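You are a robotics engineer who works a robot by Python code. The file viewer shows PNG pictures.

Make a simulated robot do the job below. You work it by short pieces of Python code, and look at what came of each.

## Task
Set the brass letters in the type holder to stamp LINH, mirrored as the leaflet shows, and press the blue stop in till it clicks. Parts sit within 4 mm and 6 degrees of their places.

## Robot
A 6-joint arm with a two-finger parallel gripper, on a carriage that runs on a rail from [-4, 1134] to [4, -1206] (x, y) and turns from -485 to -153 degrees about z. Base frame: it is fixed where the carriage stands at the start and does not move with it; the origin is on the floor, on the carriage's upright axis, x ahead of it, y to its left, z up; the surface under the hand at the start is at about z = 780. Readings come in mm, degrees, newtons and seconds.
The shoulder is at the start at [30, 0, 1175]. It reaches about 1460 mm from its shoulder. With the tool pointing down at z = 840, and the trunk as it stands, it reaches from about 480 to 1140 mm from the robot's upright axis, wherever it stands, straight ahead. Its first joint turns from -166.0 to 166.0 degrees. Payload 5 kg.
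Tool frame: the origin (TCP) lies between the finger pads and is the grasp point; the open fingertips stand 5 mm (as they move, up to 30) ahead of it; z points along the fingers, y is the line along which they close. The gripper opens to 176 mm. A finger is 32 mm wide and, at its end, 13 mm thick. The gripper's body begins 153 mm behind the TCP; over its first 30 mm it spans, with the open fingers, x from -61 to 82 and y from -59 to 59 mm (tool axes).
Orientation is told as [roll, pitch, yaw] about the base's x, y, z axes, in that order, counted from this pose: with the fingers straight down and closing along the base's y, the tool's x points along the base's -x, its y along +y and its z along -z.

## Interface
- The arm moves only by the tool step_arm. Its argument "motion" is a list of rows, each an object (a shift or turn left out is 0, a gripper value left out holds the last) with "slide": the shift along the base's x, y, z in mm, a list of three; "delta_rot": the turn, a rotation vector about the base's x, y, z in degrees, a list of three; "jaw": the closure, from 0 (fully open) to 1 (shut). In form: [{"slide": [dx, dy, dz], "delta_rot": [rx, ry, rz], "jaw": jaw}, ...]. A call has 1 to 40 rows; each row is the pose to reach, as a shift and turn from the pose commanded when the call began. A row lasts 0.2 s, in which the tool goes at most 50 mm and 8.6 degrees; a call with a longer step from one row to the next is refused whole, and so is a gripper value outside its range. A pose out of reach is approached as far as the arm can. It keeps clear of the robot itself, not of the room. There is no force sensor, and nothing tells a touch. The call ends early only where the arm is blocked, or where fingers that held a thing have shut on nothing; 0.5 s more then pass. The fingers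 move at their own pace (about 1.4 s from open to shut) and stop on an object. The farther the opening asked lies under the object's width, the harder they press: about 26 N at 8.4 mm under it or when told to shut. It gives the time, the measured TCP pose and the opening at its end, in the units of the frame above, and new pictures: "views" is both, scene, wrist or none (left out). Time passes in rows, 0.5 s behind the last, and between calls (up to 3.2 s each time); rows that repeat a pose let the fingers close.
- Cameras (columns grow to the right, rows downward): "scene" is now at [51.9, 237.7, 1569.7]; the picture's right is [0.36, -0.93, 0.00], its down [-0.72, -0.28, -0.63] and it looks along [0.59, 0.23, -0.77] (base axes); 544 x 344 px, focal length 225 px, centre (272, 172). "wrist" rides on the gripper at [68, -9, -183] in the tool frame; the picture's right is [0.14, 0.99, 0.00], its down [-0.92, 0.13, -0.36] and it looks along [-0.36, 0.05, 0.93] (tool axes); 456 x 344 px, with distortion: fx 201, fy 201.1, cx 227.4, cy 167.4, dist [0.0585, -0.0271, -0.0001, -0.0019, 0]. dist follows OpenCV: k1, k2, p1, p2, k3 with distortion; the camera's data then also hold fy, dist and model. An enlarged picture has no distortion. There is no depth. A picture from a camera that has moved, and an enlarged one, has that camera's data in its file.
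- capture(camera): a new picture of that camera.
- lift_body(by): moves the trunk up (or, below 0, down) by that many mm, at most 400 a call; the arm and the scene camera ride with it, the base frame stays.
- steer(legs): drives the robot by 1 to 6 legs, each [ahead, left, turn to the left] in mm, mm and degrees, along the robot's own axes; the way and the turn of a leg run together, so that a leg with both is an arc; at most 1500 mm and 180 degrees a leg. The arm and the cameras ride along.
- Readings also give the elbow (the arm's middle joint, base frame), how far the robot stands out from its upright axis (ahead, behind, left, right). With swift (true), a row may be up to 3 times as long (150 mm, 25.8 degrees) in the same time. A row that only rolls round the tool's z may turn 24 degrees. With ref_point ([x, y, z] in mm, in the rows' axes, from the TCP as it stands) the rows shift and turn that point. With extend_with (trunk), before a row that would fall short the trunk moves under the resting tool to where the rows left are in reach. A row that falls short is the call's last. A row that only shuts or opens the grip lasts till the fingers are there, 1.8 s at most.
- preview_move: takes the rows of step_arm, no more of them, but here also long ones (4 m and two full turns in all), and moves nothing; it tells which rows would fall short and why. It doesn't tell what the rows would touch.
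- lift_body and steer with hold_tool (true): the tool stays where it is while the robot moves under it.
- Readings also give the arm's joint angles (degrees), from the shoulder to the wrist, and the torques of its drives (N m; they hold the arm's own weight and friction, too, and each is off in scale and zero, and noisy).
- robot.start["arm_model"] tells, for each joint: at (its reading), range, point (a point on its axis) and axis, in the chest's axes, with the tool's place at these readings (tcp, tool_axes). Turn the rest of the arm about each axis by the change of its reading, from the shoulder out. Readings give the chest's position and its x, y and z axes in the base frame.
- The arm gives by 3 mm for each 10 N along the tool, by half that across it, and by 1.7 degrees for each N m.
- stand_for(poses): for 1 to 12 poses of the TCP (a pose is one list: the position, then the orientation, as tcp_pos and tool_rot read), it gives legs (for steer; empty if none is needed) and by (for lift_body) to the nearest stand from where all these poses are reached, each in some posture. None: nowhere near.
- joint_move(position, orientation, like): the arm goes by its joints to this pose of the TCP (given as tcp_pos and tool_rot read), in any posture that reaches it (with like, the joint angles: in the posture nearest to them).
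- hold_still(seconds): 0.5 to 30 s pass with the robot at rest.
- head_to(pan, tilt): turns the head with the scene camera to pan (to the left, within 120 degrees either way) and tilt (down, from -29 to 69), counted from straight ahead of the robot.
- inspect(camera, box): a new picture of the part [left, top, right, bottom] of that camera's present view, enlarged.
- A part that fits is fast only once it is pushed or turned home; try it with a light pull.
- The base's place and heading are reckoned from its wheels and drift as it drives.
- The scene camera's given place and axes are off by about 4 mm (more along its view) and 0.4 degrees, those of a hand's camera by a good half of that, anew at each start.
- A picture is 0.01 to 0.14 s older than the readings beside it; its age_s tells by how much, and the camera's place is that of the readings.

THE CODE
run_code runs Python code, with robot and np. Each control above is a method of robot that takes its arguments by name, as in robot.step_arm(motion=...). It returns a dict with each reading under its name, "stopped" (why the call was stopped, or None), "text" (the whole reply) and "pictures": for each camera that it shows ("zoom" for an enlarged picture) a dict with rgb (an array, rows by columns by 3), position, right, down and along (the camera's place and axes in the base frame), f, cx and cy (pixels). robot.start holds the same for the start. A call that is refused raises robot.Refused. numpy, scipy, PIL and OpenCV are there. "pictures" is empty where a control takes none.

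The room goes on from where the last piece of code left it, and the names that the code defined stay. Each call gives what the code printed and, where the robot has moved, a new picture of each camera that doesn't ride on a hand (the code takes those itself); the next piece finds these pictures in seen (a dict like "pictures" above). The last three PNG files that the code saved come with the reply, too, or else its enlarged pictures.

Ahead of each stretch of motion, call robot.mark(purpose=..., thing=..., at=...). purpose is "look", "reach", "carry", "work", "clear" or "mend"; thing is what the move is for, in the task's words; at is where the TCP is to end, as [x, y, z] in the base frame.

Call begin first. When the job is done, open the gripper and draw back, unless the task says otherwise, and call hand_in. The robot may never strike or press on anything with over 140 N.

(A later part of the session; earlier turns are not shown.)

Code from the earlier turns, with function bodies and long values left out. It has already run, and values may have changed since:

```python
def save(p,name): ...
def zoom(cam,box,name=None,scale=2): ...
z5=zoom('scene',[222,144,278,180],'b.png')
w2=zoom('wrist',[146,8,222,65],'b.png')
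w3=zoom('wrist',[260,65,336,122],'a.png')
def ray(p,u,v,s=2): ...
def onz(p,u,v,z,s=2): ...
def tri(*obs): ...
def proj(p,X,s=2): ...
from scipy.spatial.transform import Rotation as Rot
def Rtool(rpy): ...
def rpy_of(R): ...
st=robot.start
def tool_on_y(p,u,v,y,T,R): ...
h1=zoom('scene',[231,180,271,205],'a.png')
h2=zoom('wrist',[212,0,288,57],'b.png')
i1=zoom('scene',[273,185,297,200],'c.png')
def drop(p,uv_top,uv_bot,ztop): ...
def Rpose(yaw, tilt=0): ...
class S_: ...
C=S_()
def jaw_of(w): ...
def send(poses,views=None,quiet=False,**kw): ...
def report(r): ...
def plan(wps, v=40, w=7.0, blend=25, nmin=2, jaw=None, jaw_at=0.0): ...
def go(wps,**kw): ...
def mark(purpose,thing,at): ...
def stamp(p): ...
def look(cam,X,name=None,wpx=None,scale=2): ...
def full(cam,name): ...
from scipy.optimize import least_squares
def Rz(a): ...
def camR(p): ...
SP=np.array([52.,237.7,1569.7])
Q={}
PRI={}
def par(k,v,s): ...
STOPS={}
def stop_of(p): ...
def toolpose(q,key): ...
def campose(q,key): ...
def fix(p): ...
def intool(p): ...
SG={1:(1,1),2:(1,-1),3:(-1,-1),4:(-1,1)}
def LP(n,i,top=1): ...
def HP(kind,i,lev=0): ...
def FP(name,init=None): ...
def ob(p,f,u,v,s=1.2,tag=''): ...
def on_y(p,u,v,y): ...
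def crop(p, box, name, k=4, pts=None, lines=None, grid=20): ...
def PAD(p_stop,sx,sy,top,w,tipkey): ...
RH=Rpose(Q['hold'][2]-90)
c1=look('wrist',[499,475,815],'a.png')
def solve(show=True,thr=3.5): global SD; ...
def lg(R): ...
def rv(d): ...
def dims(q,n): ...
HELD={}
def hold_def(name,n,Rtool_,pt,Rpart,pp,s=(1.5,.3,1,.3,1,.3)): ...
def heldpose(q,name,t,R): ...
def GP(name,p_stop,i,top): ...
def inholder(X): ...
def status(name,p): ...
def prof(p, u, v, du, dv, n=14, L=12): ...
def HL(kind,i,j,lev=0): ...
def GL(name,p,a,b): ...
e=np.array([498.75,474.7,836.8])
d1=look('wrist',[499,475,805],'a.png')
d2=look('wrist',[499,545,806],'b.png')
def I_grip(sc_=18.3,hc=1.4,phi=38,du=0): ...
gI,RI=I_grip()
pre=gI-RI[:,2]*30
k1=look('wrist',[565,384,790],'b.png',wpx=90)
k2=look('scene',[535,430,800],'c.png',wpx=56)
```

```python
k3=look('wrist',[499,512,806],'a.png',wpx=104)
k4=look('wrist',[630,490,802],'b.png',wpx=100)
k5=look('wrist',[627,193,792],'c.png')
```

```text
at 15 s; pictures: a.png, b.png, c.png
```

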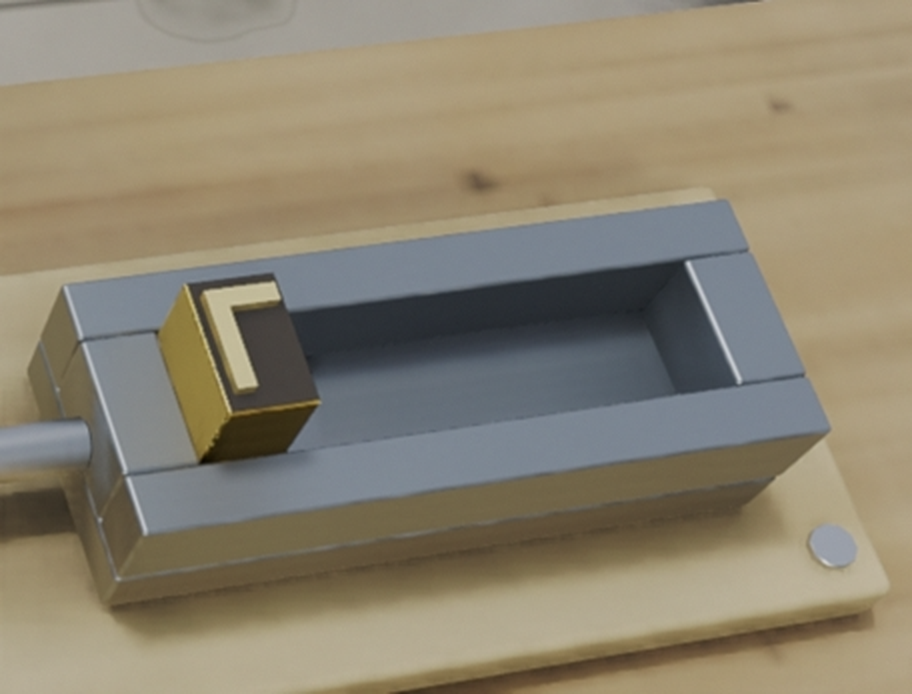

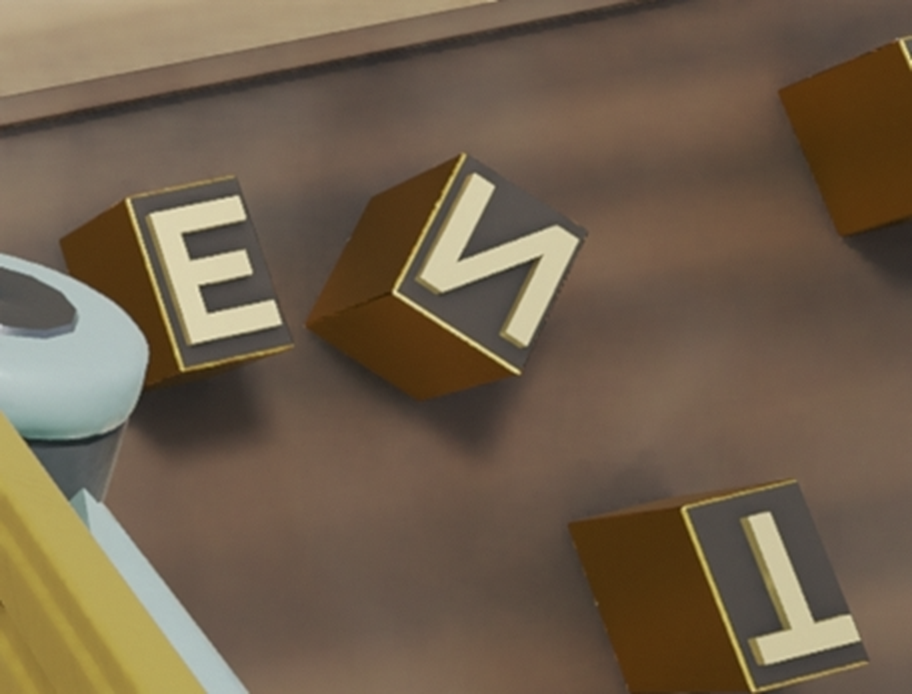

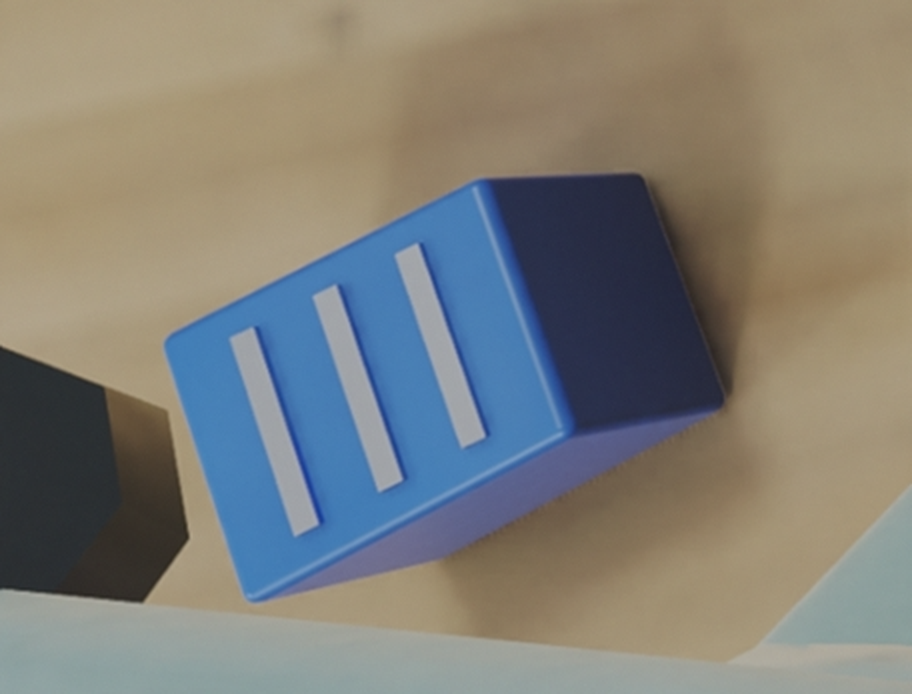

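```python
def SPt(name,i,top=1):
    n=name[1]; sx,sy=SG[i]
    def f(q):
        v=q['hold']; d=q[name]; b,w,h=dims(q,n)
        return np.array([v[0],v[1],v[3]])+Rz(v[2])@(np.array([d[0],d[1],-q['hdim'][4]+d[3]])+Rz(d[2])@np.array([sx*b/2,sy*w/2,top*h]))
    return f
par('sL',[0,-36,0,0],[1,3,3,.05])
for f,uv in [(HP('out',4),(727,198)),(HP('out',1),(831,431)),(HP('out',2),(146,536)),(HP('out',3),(64,286)),(HP('seam',3),(80,340)),(HP('seam',2),(126,476)),(HP('seam',4),(749,251)),(HP('seam',1),(806,376)),(HP('in',4),(686,260)),(HP('in',1),(739,385)),(HP('out',2,1),(117,579)),(HP('out',1,1),(783,476)),(FP('screwFL'),(833,545)),
  (SPt('sL',1),(320,404)),(SPt('sL',2),(231,415)),(SPt('sL',3),(186,282)),(SPt('sL',4),(274,272))]: ob(k3,f,*uv,1.2,'k3')
for i,uv in [(1,(286,301)),(2,(349,319)),(3,(309,398)),(4,(245,379))]: ob(k2,SPt('sL',i),*uv,1.5,'k2')
for i,t,uv in [(3,1,(463,152)),(4,1,(589,232)),(1,1,(521,376)),(2,1,(392,292)),(2,0,(305,324)),(1,0,(422,402))]: ob(k4,LP('N',i,t),*uv,1.2,'k4')
for i,t,uv in [(4,1,(484,177)),(1,1,(574,436)),(2,1,(249,606)),(3,1,(162,340)),(4,0,(642,172)),(1,0,(727,405))]: ob(k5,LP('S',i,t),*uv,2.5,'k5')
for i,t,uv in [(4,1,(348,210)),(1,1,(524,236)),(2,1,(505,404)),(3,1,(326,379)),(3,0,(323,407))]: ob(k1,LP('I',i,t),*uv,1.2,'k1')
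ob(k1,FP('rim',[583,361,790]),298,537,1.2); ob(w2,FP('rim'),336,476,1.2); ob(i1,FP('rim'),757,222,3)
par('tip28',28.5,1.5)
ob(k1,PAD(k1,1,-1,0,27.8,'tip28'),313,184,2.5,'pad28'); ob(k1,PAD(k1,1,1,0,27.8,'tip28'),578,220,2.5,'pad28')
ob(k2,PAD(k1,1,1,0,27.8,'tip28'),772,205,2,'pad28s'); ob(k2,PAD(k1,-1,1,0,27.8,'tip28'),843,183,2,'pad28s')
solve(show=['zt','hold','hdim','bias','I','N','S','H','L','sL','rim','mount','tip28','tip22','tip40','tip176','tray','b','h','screwFL',stop_of(k1)])
print('rim',onz(fix(k1),528,491,Q['rim'][2]))
zl=Q['zt'][0]+Q['tray'][0]+Q['h'][0]
Ec=np.array([onz(fix(k4),*uv,zl) for uv in [(127,198),(235,175),(294,348),(182,373)]]); Tc=np.array([onz(fix(k4),*uv,zl) for uv in [(682,507),(797,479),(870,663),(752,693)]]); print(Ec,Tc)
gI,RI=I_grip()
for sy in (1,-1):
    for x in (-16,16):
        for y in (14,27):
            c=gI+RI@[x,sy*y,28.5]; d=-RI[:,2]; print(sy,x,y,c,'at rim height',c+d*(Q['rim'][2]-c[2])/d[2])
print(gI, toolpose(Q,stop_of(k1))[0]-C.p, lg(toolpose(Q,stop_of(k1))[1]@C.R.T))
```

```text
rms px 1.32 [(71, 'h1', [2.7, 2.5]), (129, 'pad40', [3.1, 1.8]), (130, 'pad40', [2.0, 2.9]), (132, 'padsc', [0.5, 4.8])]
zt [779.82] +- [0.46]
mount [ 0.22 -0.64  0.7   0.05  0.29 -0.11] +- [0.23 0.26 0.46 0.05 0.05 0.05]
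hold [498.35 510.91   0.25 807.09] +- [0.25 0.22 0.06 0.46]
hdim [ 22.69  86.74  42.44 110.02  11.46  17.86] +- [0.06 0.13 0.08 0.13 0.14 0.5 ]
b [21.55] +- [0.05]
h [21.67] +- [0.09]
tray [7.43] +- [0.27]
L [677.44 670.89  12.54  13.76] +- [0.27 0.24 0.25 0.07]
H [598.93 664.12  40.42  16.39] +- [0.26 0.22 0.23 0.1 ]
N [619.19 494.41 -46.06  17.84] +- [0.24 0.23 0.26 0.12]
S [627.08 193.63  17.41  23.44  19.53  21.54] +- [0.38 0.4  0.21 0.12 0.2  0.12]
I [557.86 382.46  70.99  10.99] +- [0.28 0.25 0.22 0.21]
bias [-0.3   0.04 -0.29  0.07 -0.    0.04] +- [0.22 0.23 0.24 0.04 0.04 0.04]
screwF [529.   576.76 788.41] +- [0.26 0.24 0.49]
tip176 [4.3] +- [0.5]
tip40 [28.94] +- [0.57]
tip22 [28.25] +- [0.56]
sL [ -0.19 -36.    -0.35   0.01] +- [0.13 0.13 0.44 0.05]
st(np. [ 0.19 -0.55  0.23  0.23 -0.03  0.09] +- [0.26 0.25 0.24 0.06 0.05 0.05]
rim [582.86 361.6  790.11] +- [0.31 0.28 0.63]
tip28 [28.75] +- [0.51]
rim [582.61 389.44 790.11]
[[602.46 451.22 808.91]
 [602.31 465.68 808.91]
 [624.28 465.73 808.91]
 [624.36 451.05 808.91]] [[652.17 506.57 808.91]
 [652.11 522.38 808.91]
 [673.96 522.21 808.91]
 [673.91 506.34 808.91]]
1 -16 14 [569.39 393.29 781.06] at rim height [576.08 390.99 790.11]
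1 -16 27 [573.63 405.58 781.06] at rim height [580.31 403.28 790.11]
1 16 14 [545.55 401.5  800.76] at rim height [537.68 404.22 790.11]
1 16 27 [549.79 413.8  800.76] at rim height [541.92 416.51 790.11]
-1 -16 14 [560.27 366.82 781.06] at rim height [566.96 364.51 790.11]
-1 -16 27 [556.04 354.53 781.06] at rim height [562.72 352.22 790.11]
-1 16 14 [536.43 375.03 800.76] at rim height [528.56 377.74 790.11]
-1 16 27 [532.2  362.74 800.76] at rim height [524.33 365.45 790.11]
[569.5  378.45 813.37] [-0.1  -0.52 -0.06] [ 0.29 -0.03  0.13]
at 15 s; pictures: none, as the robot has not moved
```

```python
gI=gI+[0,0.2,0.1]
mark('reach','brass letter I',gI)
pl=plan([(gI,RI)],v=10)+[(gI,RI,jaw_of(13.5))]
r=send(pl)
m1=look('wrist',[560,383,790],'a.png')
m2=look('scene',[562,383,795],'b.png',wpx=32)
```

```text
t 17.5 stopped None cmd [569.5  378.65 813.47] meas-cmd [-0.5   0.05 -0.47] dR [ 0.19 -0.17  0.13] w 21.9 
  tq [-2.45, -73.7, 0.7, -10.03, 0.63, 1.82, -0.76] q [-23.0, 57.0, 0.0, 99.8, 29.6, 57.0, 18.0] chest [0.6, 0.5, 1175.0]
at 18 s; pictures: scene, a.png, b.png
```

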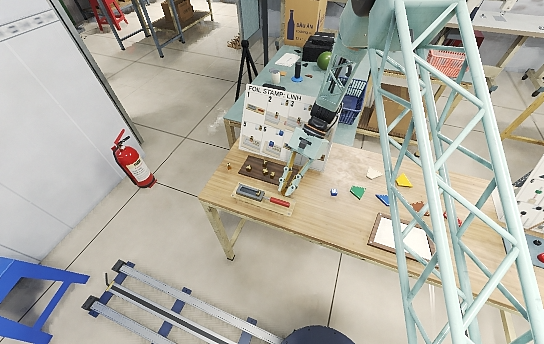

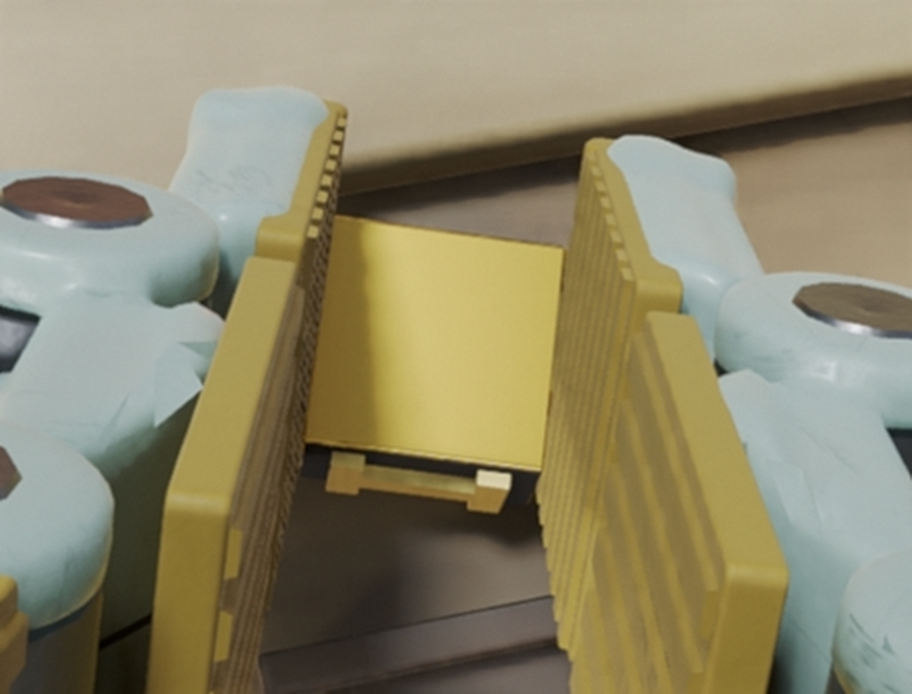

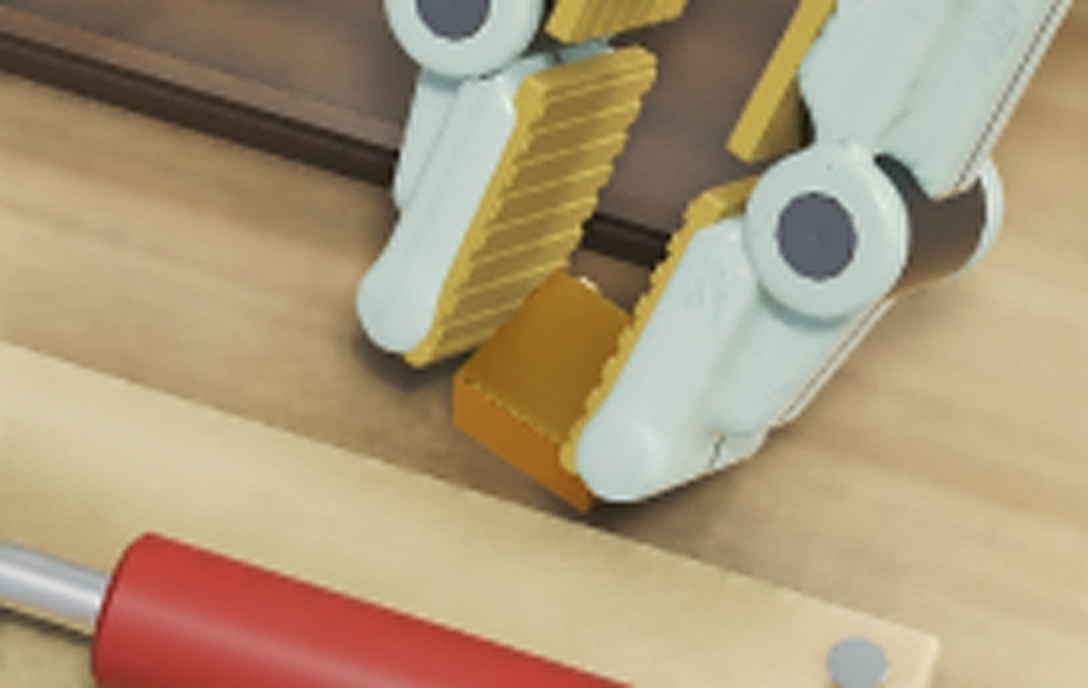

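```python
v=Q['I']; n_=Rz(v[2]-90)@[1,0,0]; u_=Rz(v[2])@[1,0,0]
Rp=np.array([u_,[0,0,1],n_]).T
foot=np.array([v[0],v[1],Q['zt'][0]+v[3]/2])-n_*Q['h'][0]/2
hold_def('gI','I',rv([.2,-.05,.1])@RI,gI+[-.25,-.3,-.25],Rp,foot,s=(.6,.3,.6,.3,.5,.3))
for i,t,uv in [(4,0,(334,213)),(1,0,(563,246)),(1,1,(542,473)),(4,1,(305,443))]: ob(m1,GP('gI',m1,i,t),*uv,1.5,'m1')
solve(show=['gI']); print(PRI['gI'][0])
def plan_ref(ref,wps,**kw):
    keep=C.p.copy(); C.p=keep+C.R@ref
    try: pl=plan(wps,**kw)
    finally: C.p=keep
    return [(p-R@ref,R,j) for p,R,j in pl]
def check(pl):
    a=[(C.p,C.R,None)]+pl
    print(len(pl),'max step',max(np.linalg.norm(a[i+1][0]-a[i][0]) for i in range(len(pl))).round(1),max(np.degrees(Rot.from_matrix(a[i+1][1]@a[i][1].T).magnitude()) for i in range(len(pl))).round(1))
AM=st['arm_model']
def fk(q):
    p=np.array(AM['tcp']); R=np.array(AM['tool_axes']).T
    for i in range(6,-1,-1):
        if i==2: continue
        ax=np.array(AM['axis'][i]); M=rv(ax/np.linalg.norm(ax)*(q[i]-AM['at'][i])); o=np.array(AM['point'][i]); p=o+M@(p-o); R=M@R
    return p+[.6,.5,1175],R
def ik(p,R,q0):
    def f(q): a,b=fk(q); return np.concatenate([a-p,5*Rot.from_matrix(b@R.T).as_rotvec(degrees=True),[q[2]]])
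    return least_squares(f,q0).x
def joints(pl):
    q=np.array(C.last['joint angles'])
    for p,R,j in pl: q=ik(p,R,q); print(p.round(0),q.round(0))
refI=Q['gI'][:3].copy(); yawH=Q['hold'][2]-90; RS=Rpose(yawH,52)
print('part rot at set-down',lg(RS@rv(Q['gI'][3:])@HELD['gI'][1]))
f0=gI+RI@refI; fS=np.array([498.3,578.2,787.8])
yw=v[2]-90
wps=[(f0+[2,0,30],RI),(f0+[-4,15,62],Rpose(yw-6,-28))]
for k in (.33,.66): wps.append(((1-k)*(f0+[-4,15,62])+k*(fS+[0,0,54])+[0,0,12],Rpose(yw-6+(yawH-yw+6)*min(1,k*1.3),-28+80*k)))
wps+=[(fS+[0,1,54],RS),(fS+[0,0,8],RS)]
pl=plan_ref(refI,wps,v=25,blend=18,w=6.5); check(pl); joints(pl)
print(robot.preview_move(motion=[dict(slide=list(p-C.p),delta_rot=list(Rot.from_matrix(R@C.R.T).as_rotvec(degrees=True))) for p,R,j in pl])['text'])
```

```text
rms px 1.32 [(71, 'h1', [2.7, 2.6]), (129, 'pad40', [3.1, 1.9]), (132, 'padsc', [0.5, 4.8])]
gI [ 1.1  -0.05 36.23  0.14  0.25 -0.14] +- [0.23 0.17 0.53 0.29 0.5  0.24]
[ 0.89  0.12 36.12  0.    0.    0.  ]
part rot at set-down [0.23 0.09 0.03]
23 max step 22.6 6.5
[570. 379. 820.] [-23.  57.  -0. 100.  29.  57.  19.]
[570. 380. 838.] [-23.  55.  -0. 100.  29.  58.  19.]
[566. 385. 859.] [-24.  51.   0. 104.  29.  54.  22.]
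[560. 394. 876.] [-26.  48.   0. 108.  30.  47.  27.]
[555. 404. 882.] [-28.  45.  -0. 110.  30.  42.  33.]
[550. 415. 885.] [-30.  44.   0. 113.  29.  37.  40.]
[544. 425. 888.] [-33.  42.  -0. 115.  26.  32.  49.]
[539. 437. 890.] [-36.  41.   0. 116.  21.  28.  61.]
[534. 448. 892.] [-39.  40.  -0. 117.  13.  24.  75.]
[530. 460. 894.] [-42.  40.   0. 117.   3.  23.  93.]
[526. 472. 894.] [-45.  41.  -0. 115.  -7.  26. 110.]
[522. 485. 893.] [-48.  42.  -0. 112. -14.  31. 123.]
[519. 497. 892.] [-50.  44.  -0. 109. -18.  36. 133.]
[516. 510. 891.] [-53.  45.   0. 106. -20.  42. 141.]
[513. 523. 890.] [-54.  48.  -0. 102. -21.  48. 148.]
[510. 537. 888.] [-56.  50.   0.  97. -22.  55. 153.]
[507. 554. 883.] [-58.  54.  -0.  90. -22.  64. 156.]
[504. 571. 878.] [-59.  58.   0.  83. -22.  73. 158.]
[501. 588. 872.] [-61.  63.   0.  76. -22.  82. 159.]
[499. 602. 864.] [-62.  67.   0.  69. -22.  90. 160.]
[498. 607. 844.] [-62.  70.   0.  66. -22.  92. 161.]
[498. 606. 825.] [-62.  71.   0.  65. -22.  92. 161.]
[498. 606. 819.] [-62.  72.  -0.  65. -22.  91. 161.]
every row is in reach
at 18 s; pictures: scene
```

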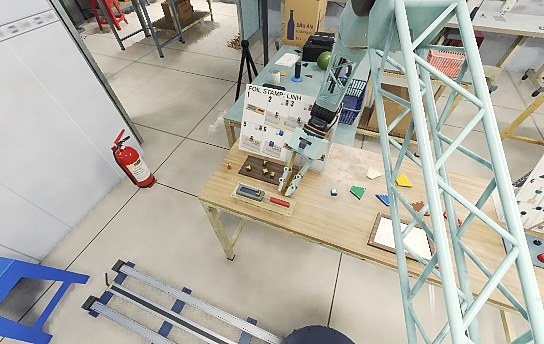

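```python
mark('carry','brass letter I (stand it upright on the board)',fS-RS@refI)
r=send(pl)
n0=full('wrist','a.png')
n1=look('wrist',[498,578,800],'b.png',wpx=90)
n2=look('scene',[498,575,800],'c.png',wpx=36)
```

```text
t 22.5 stopped None cmd [498.23 606.08 818.97] meas-cmd [-0.63  0.52 -1.17] dR [-0.2  -0.19  0.18] w 21.9 
  tq [-1.4, -87.92, 3.33, -15.35, -1.04, 2.7, -0.69] q [-61.9, 71.8, 0.0, 65.0, -22.3, 91.6, 161.1] chest [0.5, 0.5, 1175.0]
at 23 s; pictures: scene, a.png, b.png, c.png
```

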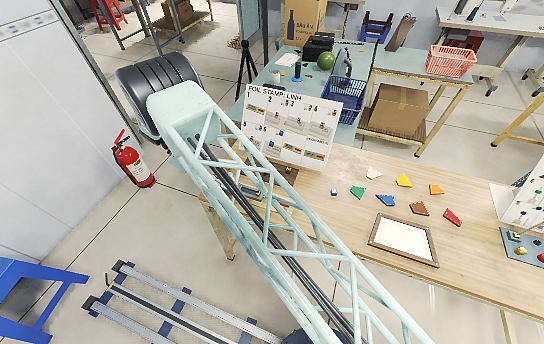

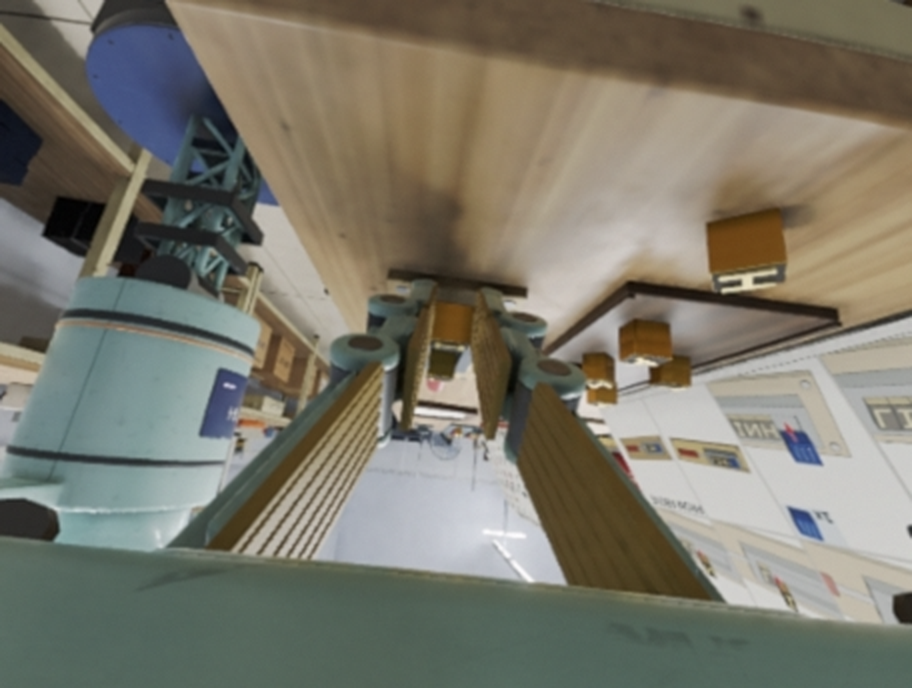

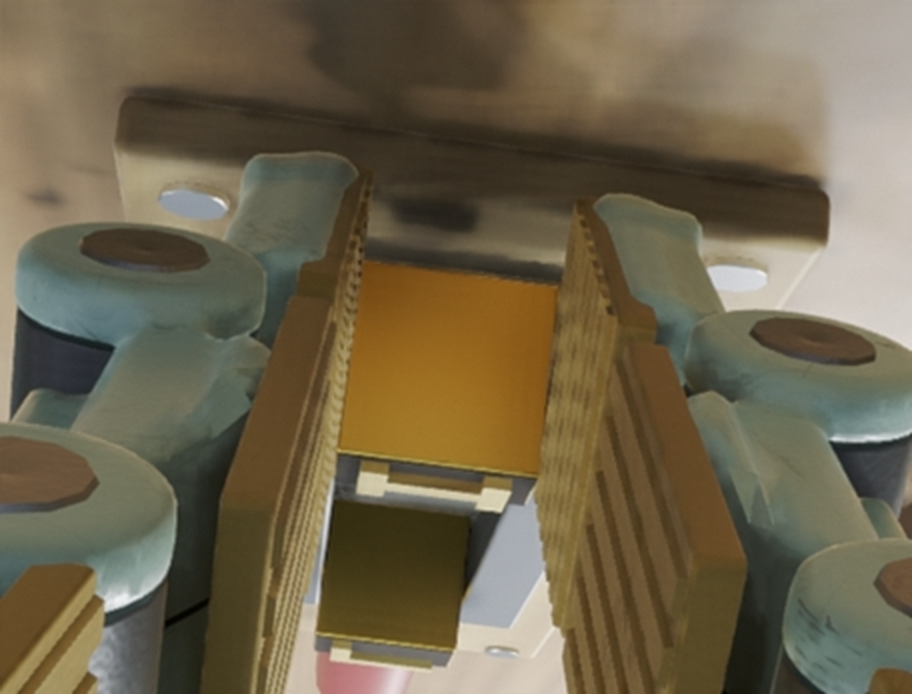

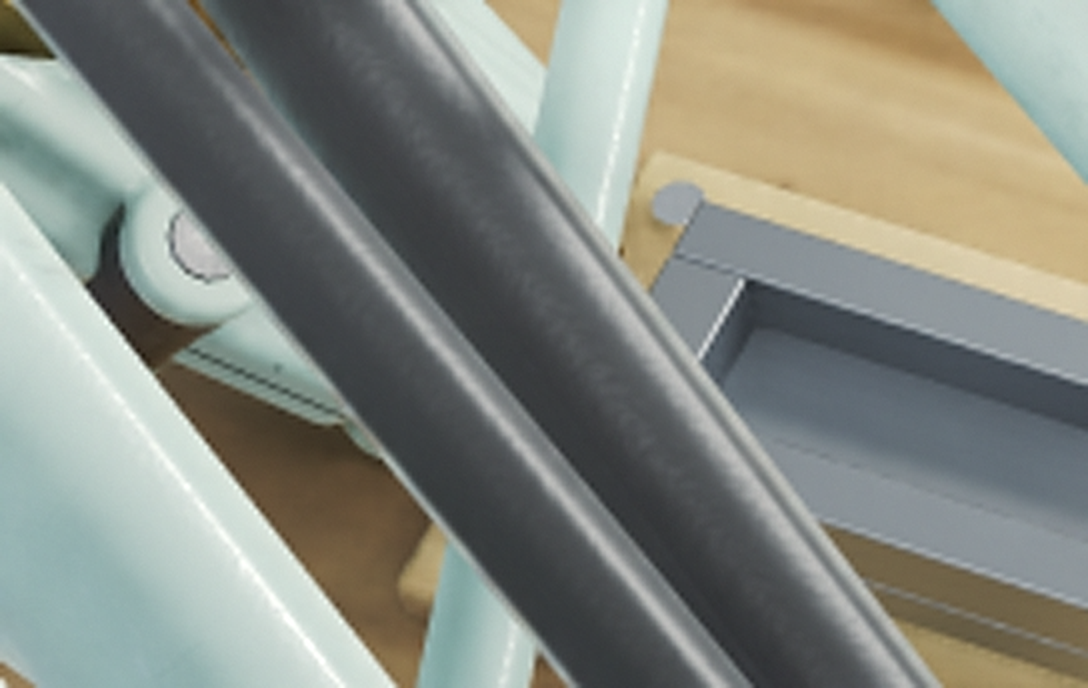

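```python
for i,t,uv in [(4,0,(363,259)),(1,0,(557,286)),(1,1,(539,478)),(4,1,(339,453))]: print(proj(fix(n1),GP('gI',n1,i,t)(Q)),uv)
ob(n1,FP('screwNL'),194,204,1.5,'n1'); ob(n1,FP('screwFL'),734,278,2,'n1'); ob(n1,FP('screwFR'),502,653,1.5,'n1')
ob(n1,SPt('sL',1),455,651,1.5,'n1'); ob(n1,SPt('sL',4),316,634,1.5,'n1')
solve(show=['zt','hold','hdim','gI','screwFL','screwNL','mount','tip22',stop_of(n1)])
o,R=heldpose(Q,'gI',*toolpose(Q,stop_of(n1))); print(o,lg(R))
print(PAD(n1,1,1,0,21.8,'tip22')(Q))
p=fix(n1)
print('board bottom edge',onz(p,200,104,Q['zt'][0]),onz(p,760,181,Q['zt'][0]))
print('top edge', on_y(p,180,160,585.1), on_y(p,780,240,585.1))
crop(n1,(100,80,300,240),'a.png',k=4)
n3=look('wrist',[599,664,792],'b.png')
```

```text
[362.53 260.44] (363, 259)
[558.4  287.11] (557, 286)
[538.87 477.91] (539, 478)
[337.11 451.48] (339, 453)
rms px 1.32 [(71, 'h1', [2.8, 2.5]), (129, 'pad40', [3.3, 1.8]), (132, 'padsc', [0.4, 4.9]), (190, 'k2', [-1.8, 3.0])]
zt [779.58] +- [0.36]
mount [ 0.35 -0.67  0.77  0.02  0.24 -0.11] +- [0.22 0.24 0.4  0.04 0.05 0.05]
hold [498.46 510.91   0.26 806.8 ] +- [0.22 0.21 0.06 0.34]
hdim [ 22.7   86.76  42.44 110.03  11.56  17.86] +- [0.06 0.13 0.08 0.13 0.13 0.5 ]
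screwF [529.12 576.76 788.17] +- [0.23 0.22 0.35]
screwN [467.31 576.69 788.19] +- [0.26 0.28 0.35]
tip22 [28.28] +- [0.51]
gI [ 1.1  -0.06 36.23  0.13  0.27 -0.13] +- [0.23 0.17 0.53 0.29 0.5  0.24]
st(np. [-0.34  0.43 -0.27 -0.28 -0.13  0.09] +- [0.21 0.31 0.26 0.06 0.06 0.05]
[497.76 578.65 795.13] [ 0.02 -0.07  0.19]
[508.59 594.01 788.42]
board bottom edge [467.06 584.4  779.58] [529.71 584.77 779.58]
top edge [465.96 585.1  786.81] [532.34 585.1  786.45]
at 23 s; pictures: a.png, b.png
```

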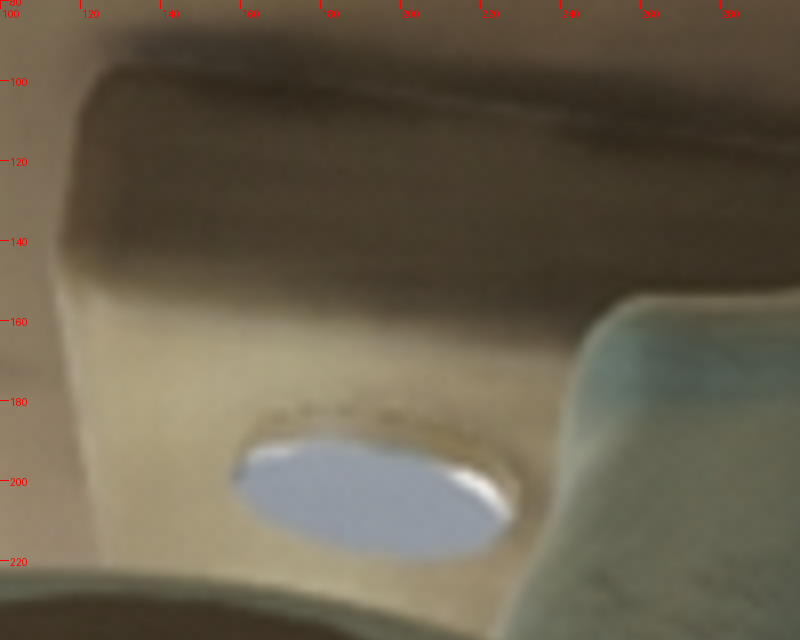

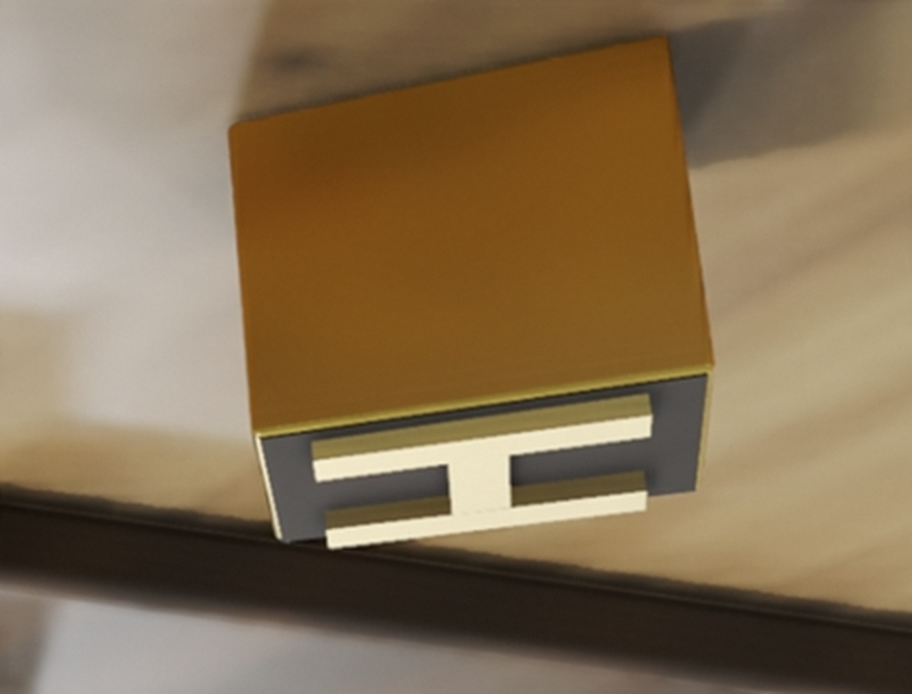

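```python
for i,t,uv in [(4,0,(227,125)),(1,0,(667,36)),(1,1,(714,365)),(4,1,(254,432)),(3,1,(275,541)),(2,1,(700,492))]: ob(n3,LP('H',i,t),*uv,2.5,'n3')
e=C.p+[0.3,-0.2,-7.85]
mark('carry','brass letter I (stand it upright on the board)',e)
p0=C.p.copy()
r=send([(p0+(e-p0)*k,RS,None) for k in (.3,.65,.9,1)])
o1=look('wrist',[498,578,800],'a.png',wpx=90)
mark('clear','brass letter I',e)
r=send([(e,RS,jaw_of(30))])
o2=look('wrist',[498,578,800],'b.png',wpx=90)
```

```text
t 23.6 stopped None cmd [498.53 605.88 811.12] meas-cmd [-0.33  0.82 -0.42] dR [-0.2  -0.12  0.1 ] w 21.9 
  tq [-1.66, -86.09, 1.45, -14.7, -0.48, 2.52, -0.79] q [-61.8, 72.3, 0.0, 64.8, -22.3, 91.3, 161.1] chest [0.7, 0.6, 1175.0]
t 24.1 stopped None cmd [498.53 605.88 811.12] meas-cmd [-0.33  0.82 -0.32] dR [-0.2  -0.12  0.1 ] w 30.0 
  tq [-0.46, -87.65, 2.38, -15.67, -0.65, 2.31, -0.83] q [-61.8, 72.3, 0.0, 64.8, -22.3, 91.3, 161.1] chest [0.6, 0.5, 1175.0]
at 24 s; pictures: scene, a.png, b.png
```

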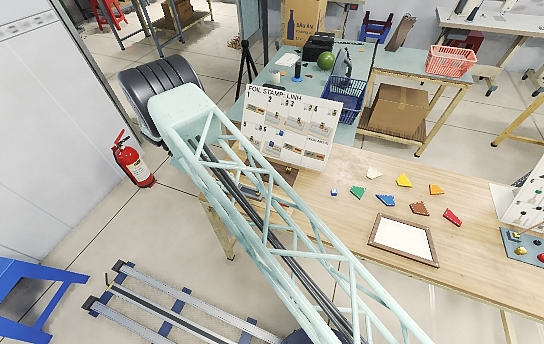

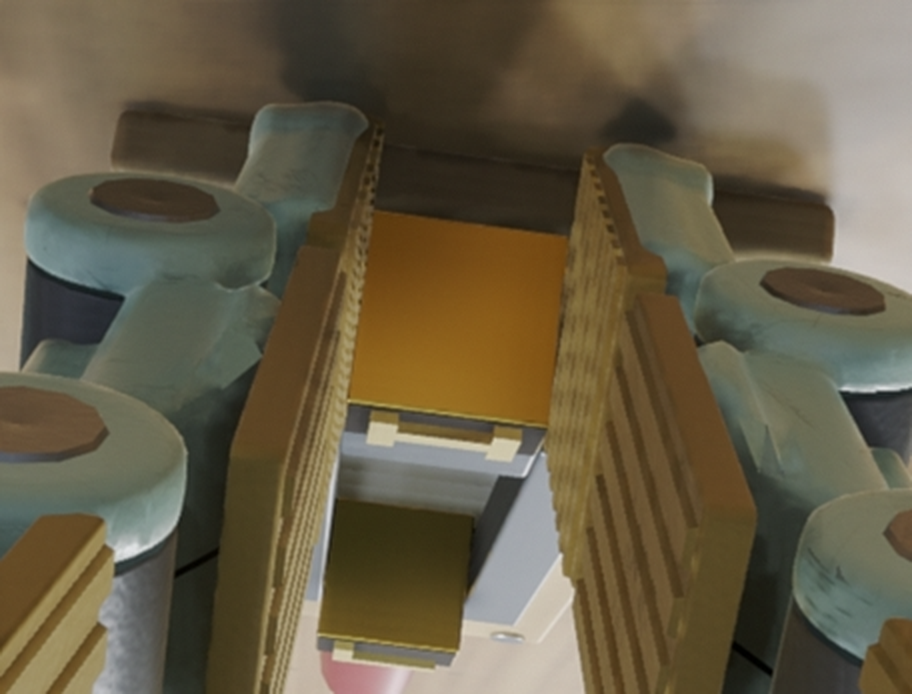

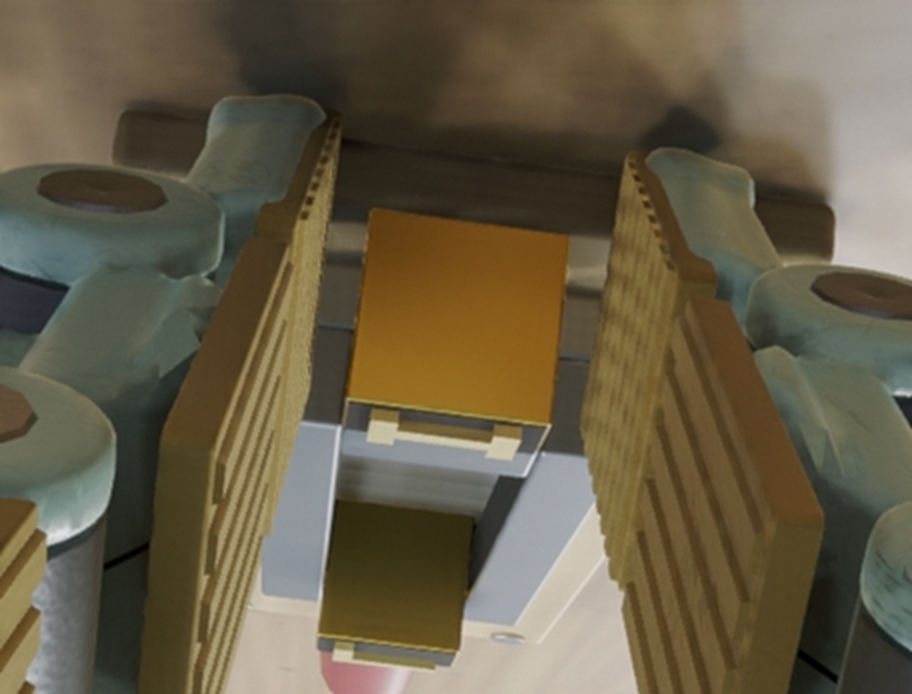

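```python
cref=np.array([-16,0,28.3]); c0=C.p+C.R@cref; print(c0)
RH=Rpose(yawH)
cE=np.array([498.4,573.3,801.2])
wps=[(c0+[0,0,2.5],Rpose(yawH,44)),(cE+[0,0,4],Rpose(yawH,12)),(cE,RH)]
pl=plan_ref(cref,wps,v=20,w=5.5,blend=10,jaw=jaw_of(38)); check(pl)
mark('reach','brass letter I',cE-RH@cref)
r=send(pl)
q1=look('wrist',[498,574,805],'a.png')
q2=look('scene',[498,570,803],'b.png',wpx=30)
```

```text
[498.67 573.73 806.31]
12 max step 3.5 5.2
t 27.0 stopped None cmd [498.33 589.3  829.5 ] meas-cmd [ 1.27 -0.7  -0.3 ] dR [-0.2  -0.3   0.25] w 37.9 
  tq [-1.23, -71.34, 1.6, -12.14, 0.26, -0.37, -0.93] q [-51.6, 48.5, 0.0, 107.0, -0.5, 24.5, 141.5] chest [0.6, 0.6, 1175.0]
at 27 s; pictures: scene, a.png, b.png
```

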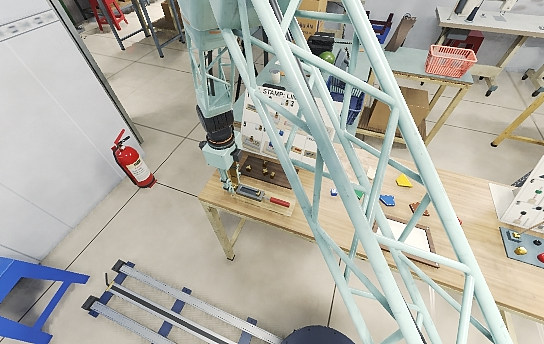

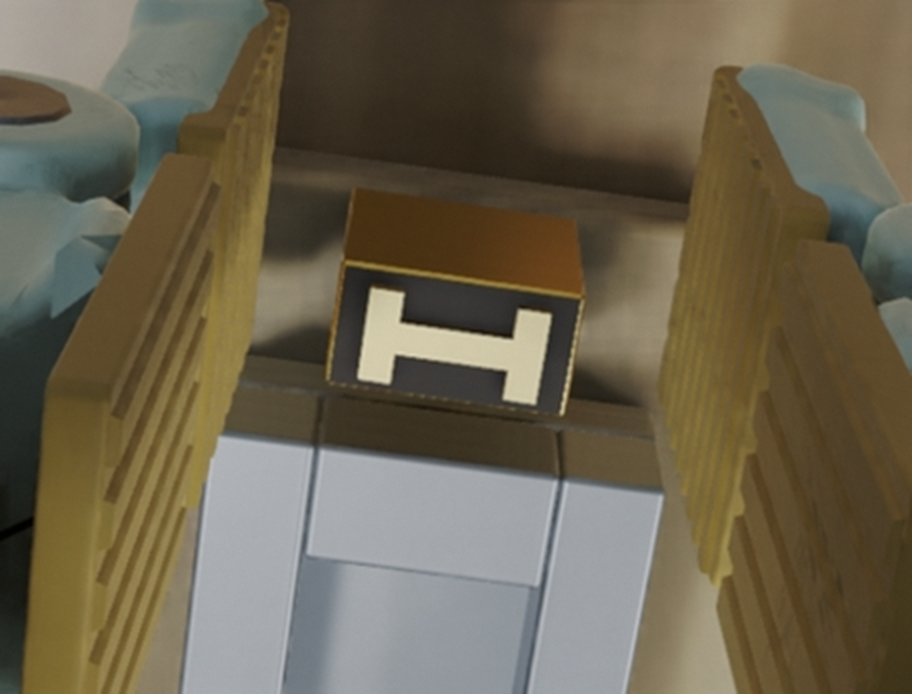

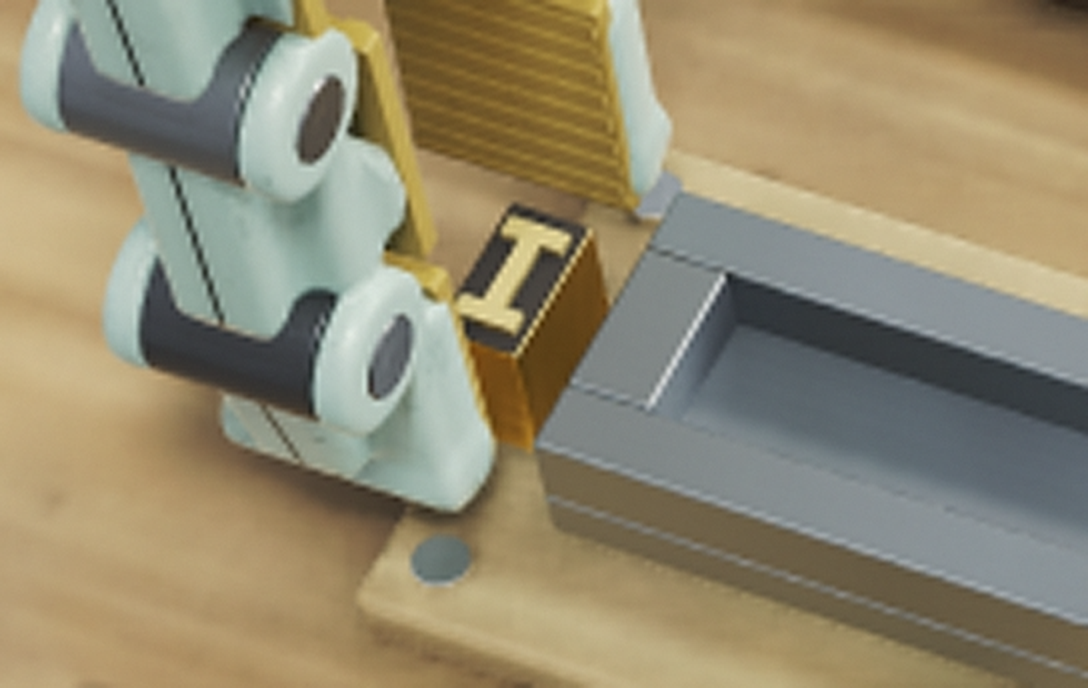

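```python
def stop_of(p):
    if 'cp' not in p or np.linalg.norm(p['position']-SP)<20: return None
    key='st'+str(tuple(np.round(p['cp'],2)))+str(tuple(p['mp']))
    if key not in STOPS: STOPS[key]=p; par(key,np.zeros(6),[.7,.7,.5,.18,.18,.12])
    return key
for k in STOPS: PRI[k]=(np.zeros(6),np.array([.7,.7,.5,.18,.18,.12]))
par('I2',[498,578.5,0,787.5],[3,3,3,1])
def I2(i,top):
    sx,sy=SG[i]
    def f(q): v=q['I2']; b,w,h=dims(q,'I'); return np.array([v[0],v[1],v[3]])+Rz(v[2])@np.array([sx*b/2,sy*w/2,top*h])
    return f
for f,uv in [(I2(4,0),(355,187)),(I2(1,0),(575,219)),(I2(4,1),(342,259)),(I2(1,1),(585,294)),(I2(2,1),(564,417)),(I2(3,1),(326,383)),(HP('out',4),(217,433)),(HP('out',1),(663,492)),(HP('seam',4),(317,446)),(HP('seam',1),(560,478)),(HP('in',4),(304,555)),(HP('in',1),(542,587))]: ob(q1,f,*uv,1.2,'q1')
for f,uv in [(I2(1,1),(513,202)),(I2(2,1),(594,228)),(I2(3,1),(516,357)),(HP('out',4),(537,443)),(HP('out',1),(681,192)),(HP('in',1),(726,271)),(PAD(q1,-1,1,0,37.9,'tip40'),(636,215))]: ob(q2,f,*uv,2.5,'q2')
ob(q1,PAD(q1,1,-1,0,37.9,'tip40'),290,5,2.5,'pad38'); ob(q1,PAD(q1,1,1,0,37.9,'tip40'),714,65,2.5,'pad38')
solve(show=['zt','hold','hdim','I2','I','tip22','tip40',stop_of(q1)])
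t,R=toolpose(Q,stop_of(q1)); print([R.T@(I2(i,1)(Q)-t) for i in SG])
```

```text
rms px 1.45 [(71, 'h1', [2.9, 2.3]), (130, 'pad40', [2.3, 3.1]), (132, 'padsc', [0.1, 4.8]), (162, 'pad22', [3.5, -0.0]), (169, 'd2', [0.0, -3.8]), (190, 'k2', [-2.0, 3.5]), (225, 'n3', [3.6, -1.1]), (227, 'n3', [-1.9, 5.2]), (228, 'n3', [1.8, 3.8]), (229, 'n3', [3.9, -1.7]), (230, 'n3', [-1.1, -4.2]), (237, 'q1', [-6.2, -1.7]), (248, 'q2', [2.7, 2.4]), (249, 'q2', [-4.7, 0.2])]
zt [779.43] +- [0.32]
hold [498.61 510.82   0.24 807.01] +- [0.22 0.19 0.06 0.31]
hdim [ 22.66  86.83  42.33 109.91  11.55  17.94] +- [0.05 0.13 0.08 0.12 0.13 0.5 ]
I [558.11 382.41  70.94  11.67] +- [0.25 0.24 0.22 0.1 ]
tip40 [29.1] +- [0.46]
tip22 [28.21] +- [0.5]
I2 [497.92 578.77  -0.16 787.52] +- [0.24 0.21 0.26 0.38]
st(np. [ 0.42 -0.43  0.1  -0.14 -0.14  0.14] +- [0.26 0.28 0.28 0.08 0.08 0.07]
[array([-4.33, 10.07, 20.01]), array([-16.01,   9.94,  20.03]), array([-15.77, -11.65,  19.96]), array([ -4.1 , -11.52,  19.94])]
at 27 s; pictures: none, as the robot has not moved
```

```python
g2_=C.p+[-.6,.5,0]
mark('reach','brass letter I',g2_)
r=send([(g2_,RH,None),(g2_,RH,jaw_of(13.5))])
assert 20.5<r['gripper_width']<23
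s0=look('wrist',[498,578,805],None)
hold_def('gI2','I',RH,g2_+[.2,-.2,0],Rz(0.25),[498.0,578.77,787.5],s=(.6,.3,.5,.3,.5,.3))
hv=np.array([498.8,500.5,853.])
mark('carry','brass letter I',[498.8,498.5,838])
r=go([(g2_+[0,0,42],RH),(hv+[0,2,20],RH),(hv,RH)],v=22,blend=14)
s1=look('wrist',[499,496,822],'a.png')
s2=look('wrist',[499,545,806],'b.png')
s3=look('scene',[499,485,815],'c.png',wpx=32)
```

```text
t 27.8 stopped None cmd [497.73 589.8  829.5 ] meas-cmd [-1.33  0.1  -0.8 ] dR [-0.2  -0.2   0.25] w 22.1 
  tq [-2.67, -71.32, 0.46, -11.26, 0.19, -0.1, -0.92] q [-51.7, 48.5, 0.0, 107.0, -0.4, 24.6, 141.6] chest [0.6, 0.5, 1175.0]
t 30.1 stopped None cmd [498.8 500.5 853. ] meas-cmd [-1.   1.3  0.9] dR [-0.2  -0.2   0.25] w 22.1 
  tq [-1.42, -64.47, 2.9, -9.27, 0.32, -0.24, -0.77] q [-47.0, 43.8, 0.0, 116.2, -0.6, 20.1, 137.1] chest [0.5, 0.4, 1175.0]
at 30 s; pictures: scene, a.png, b.png, c.png
```

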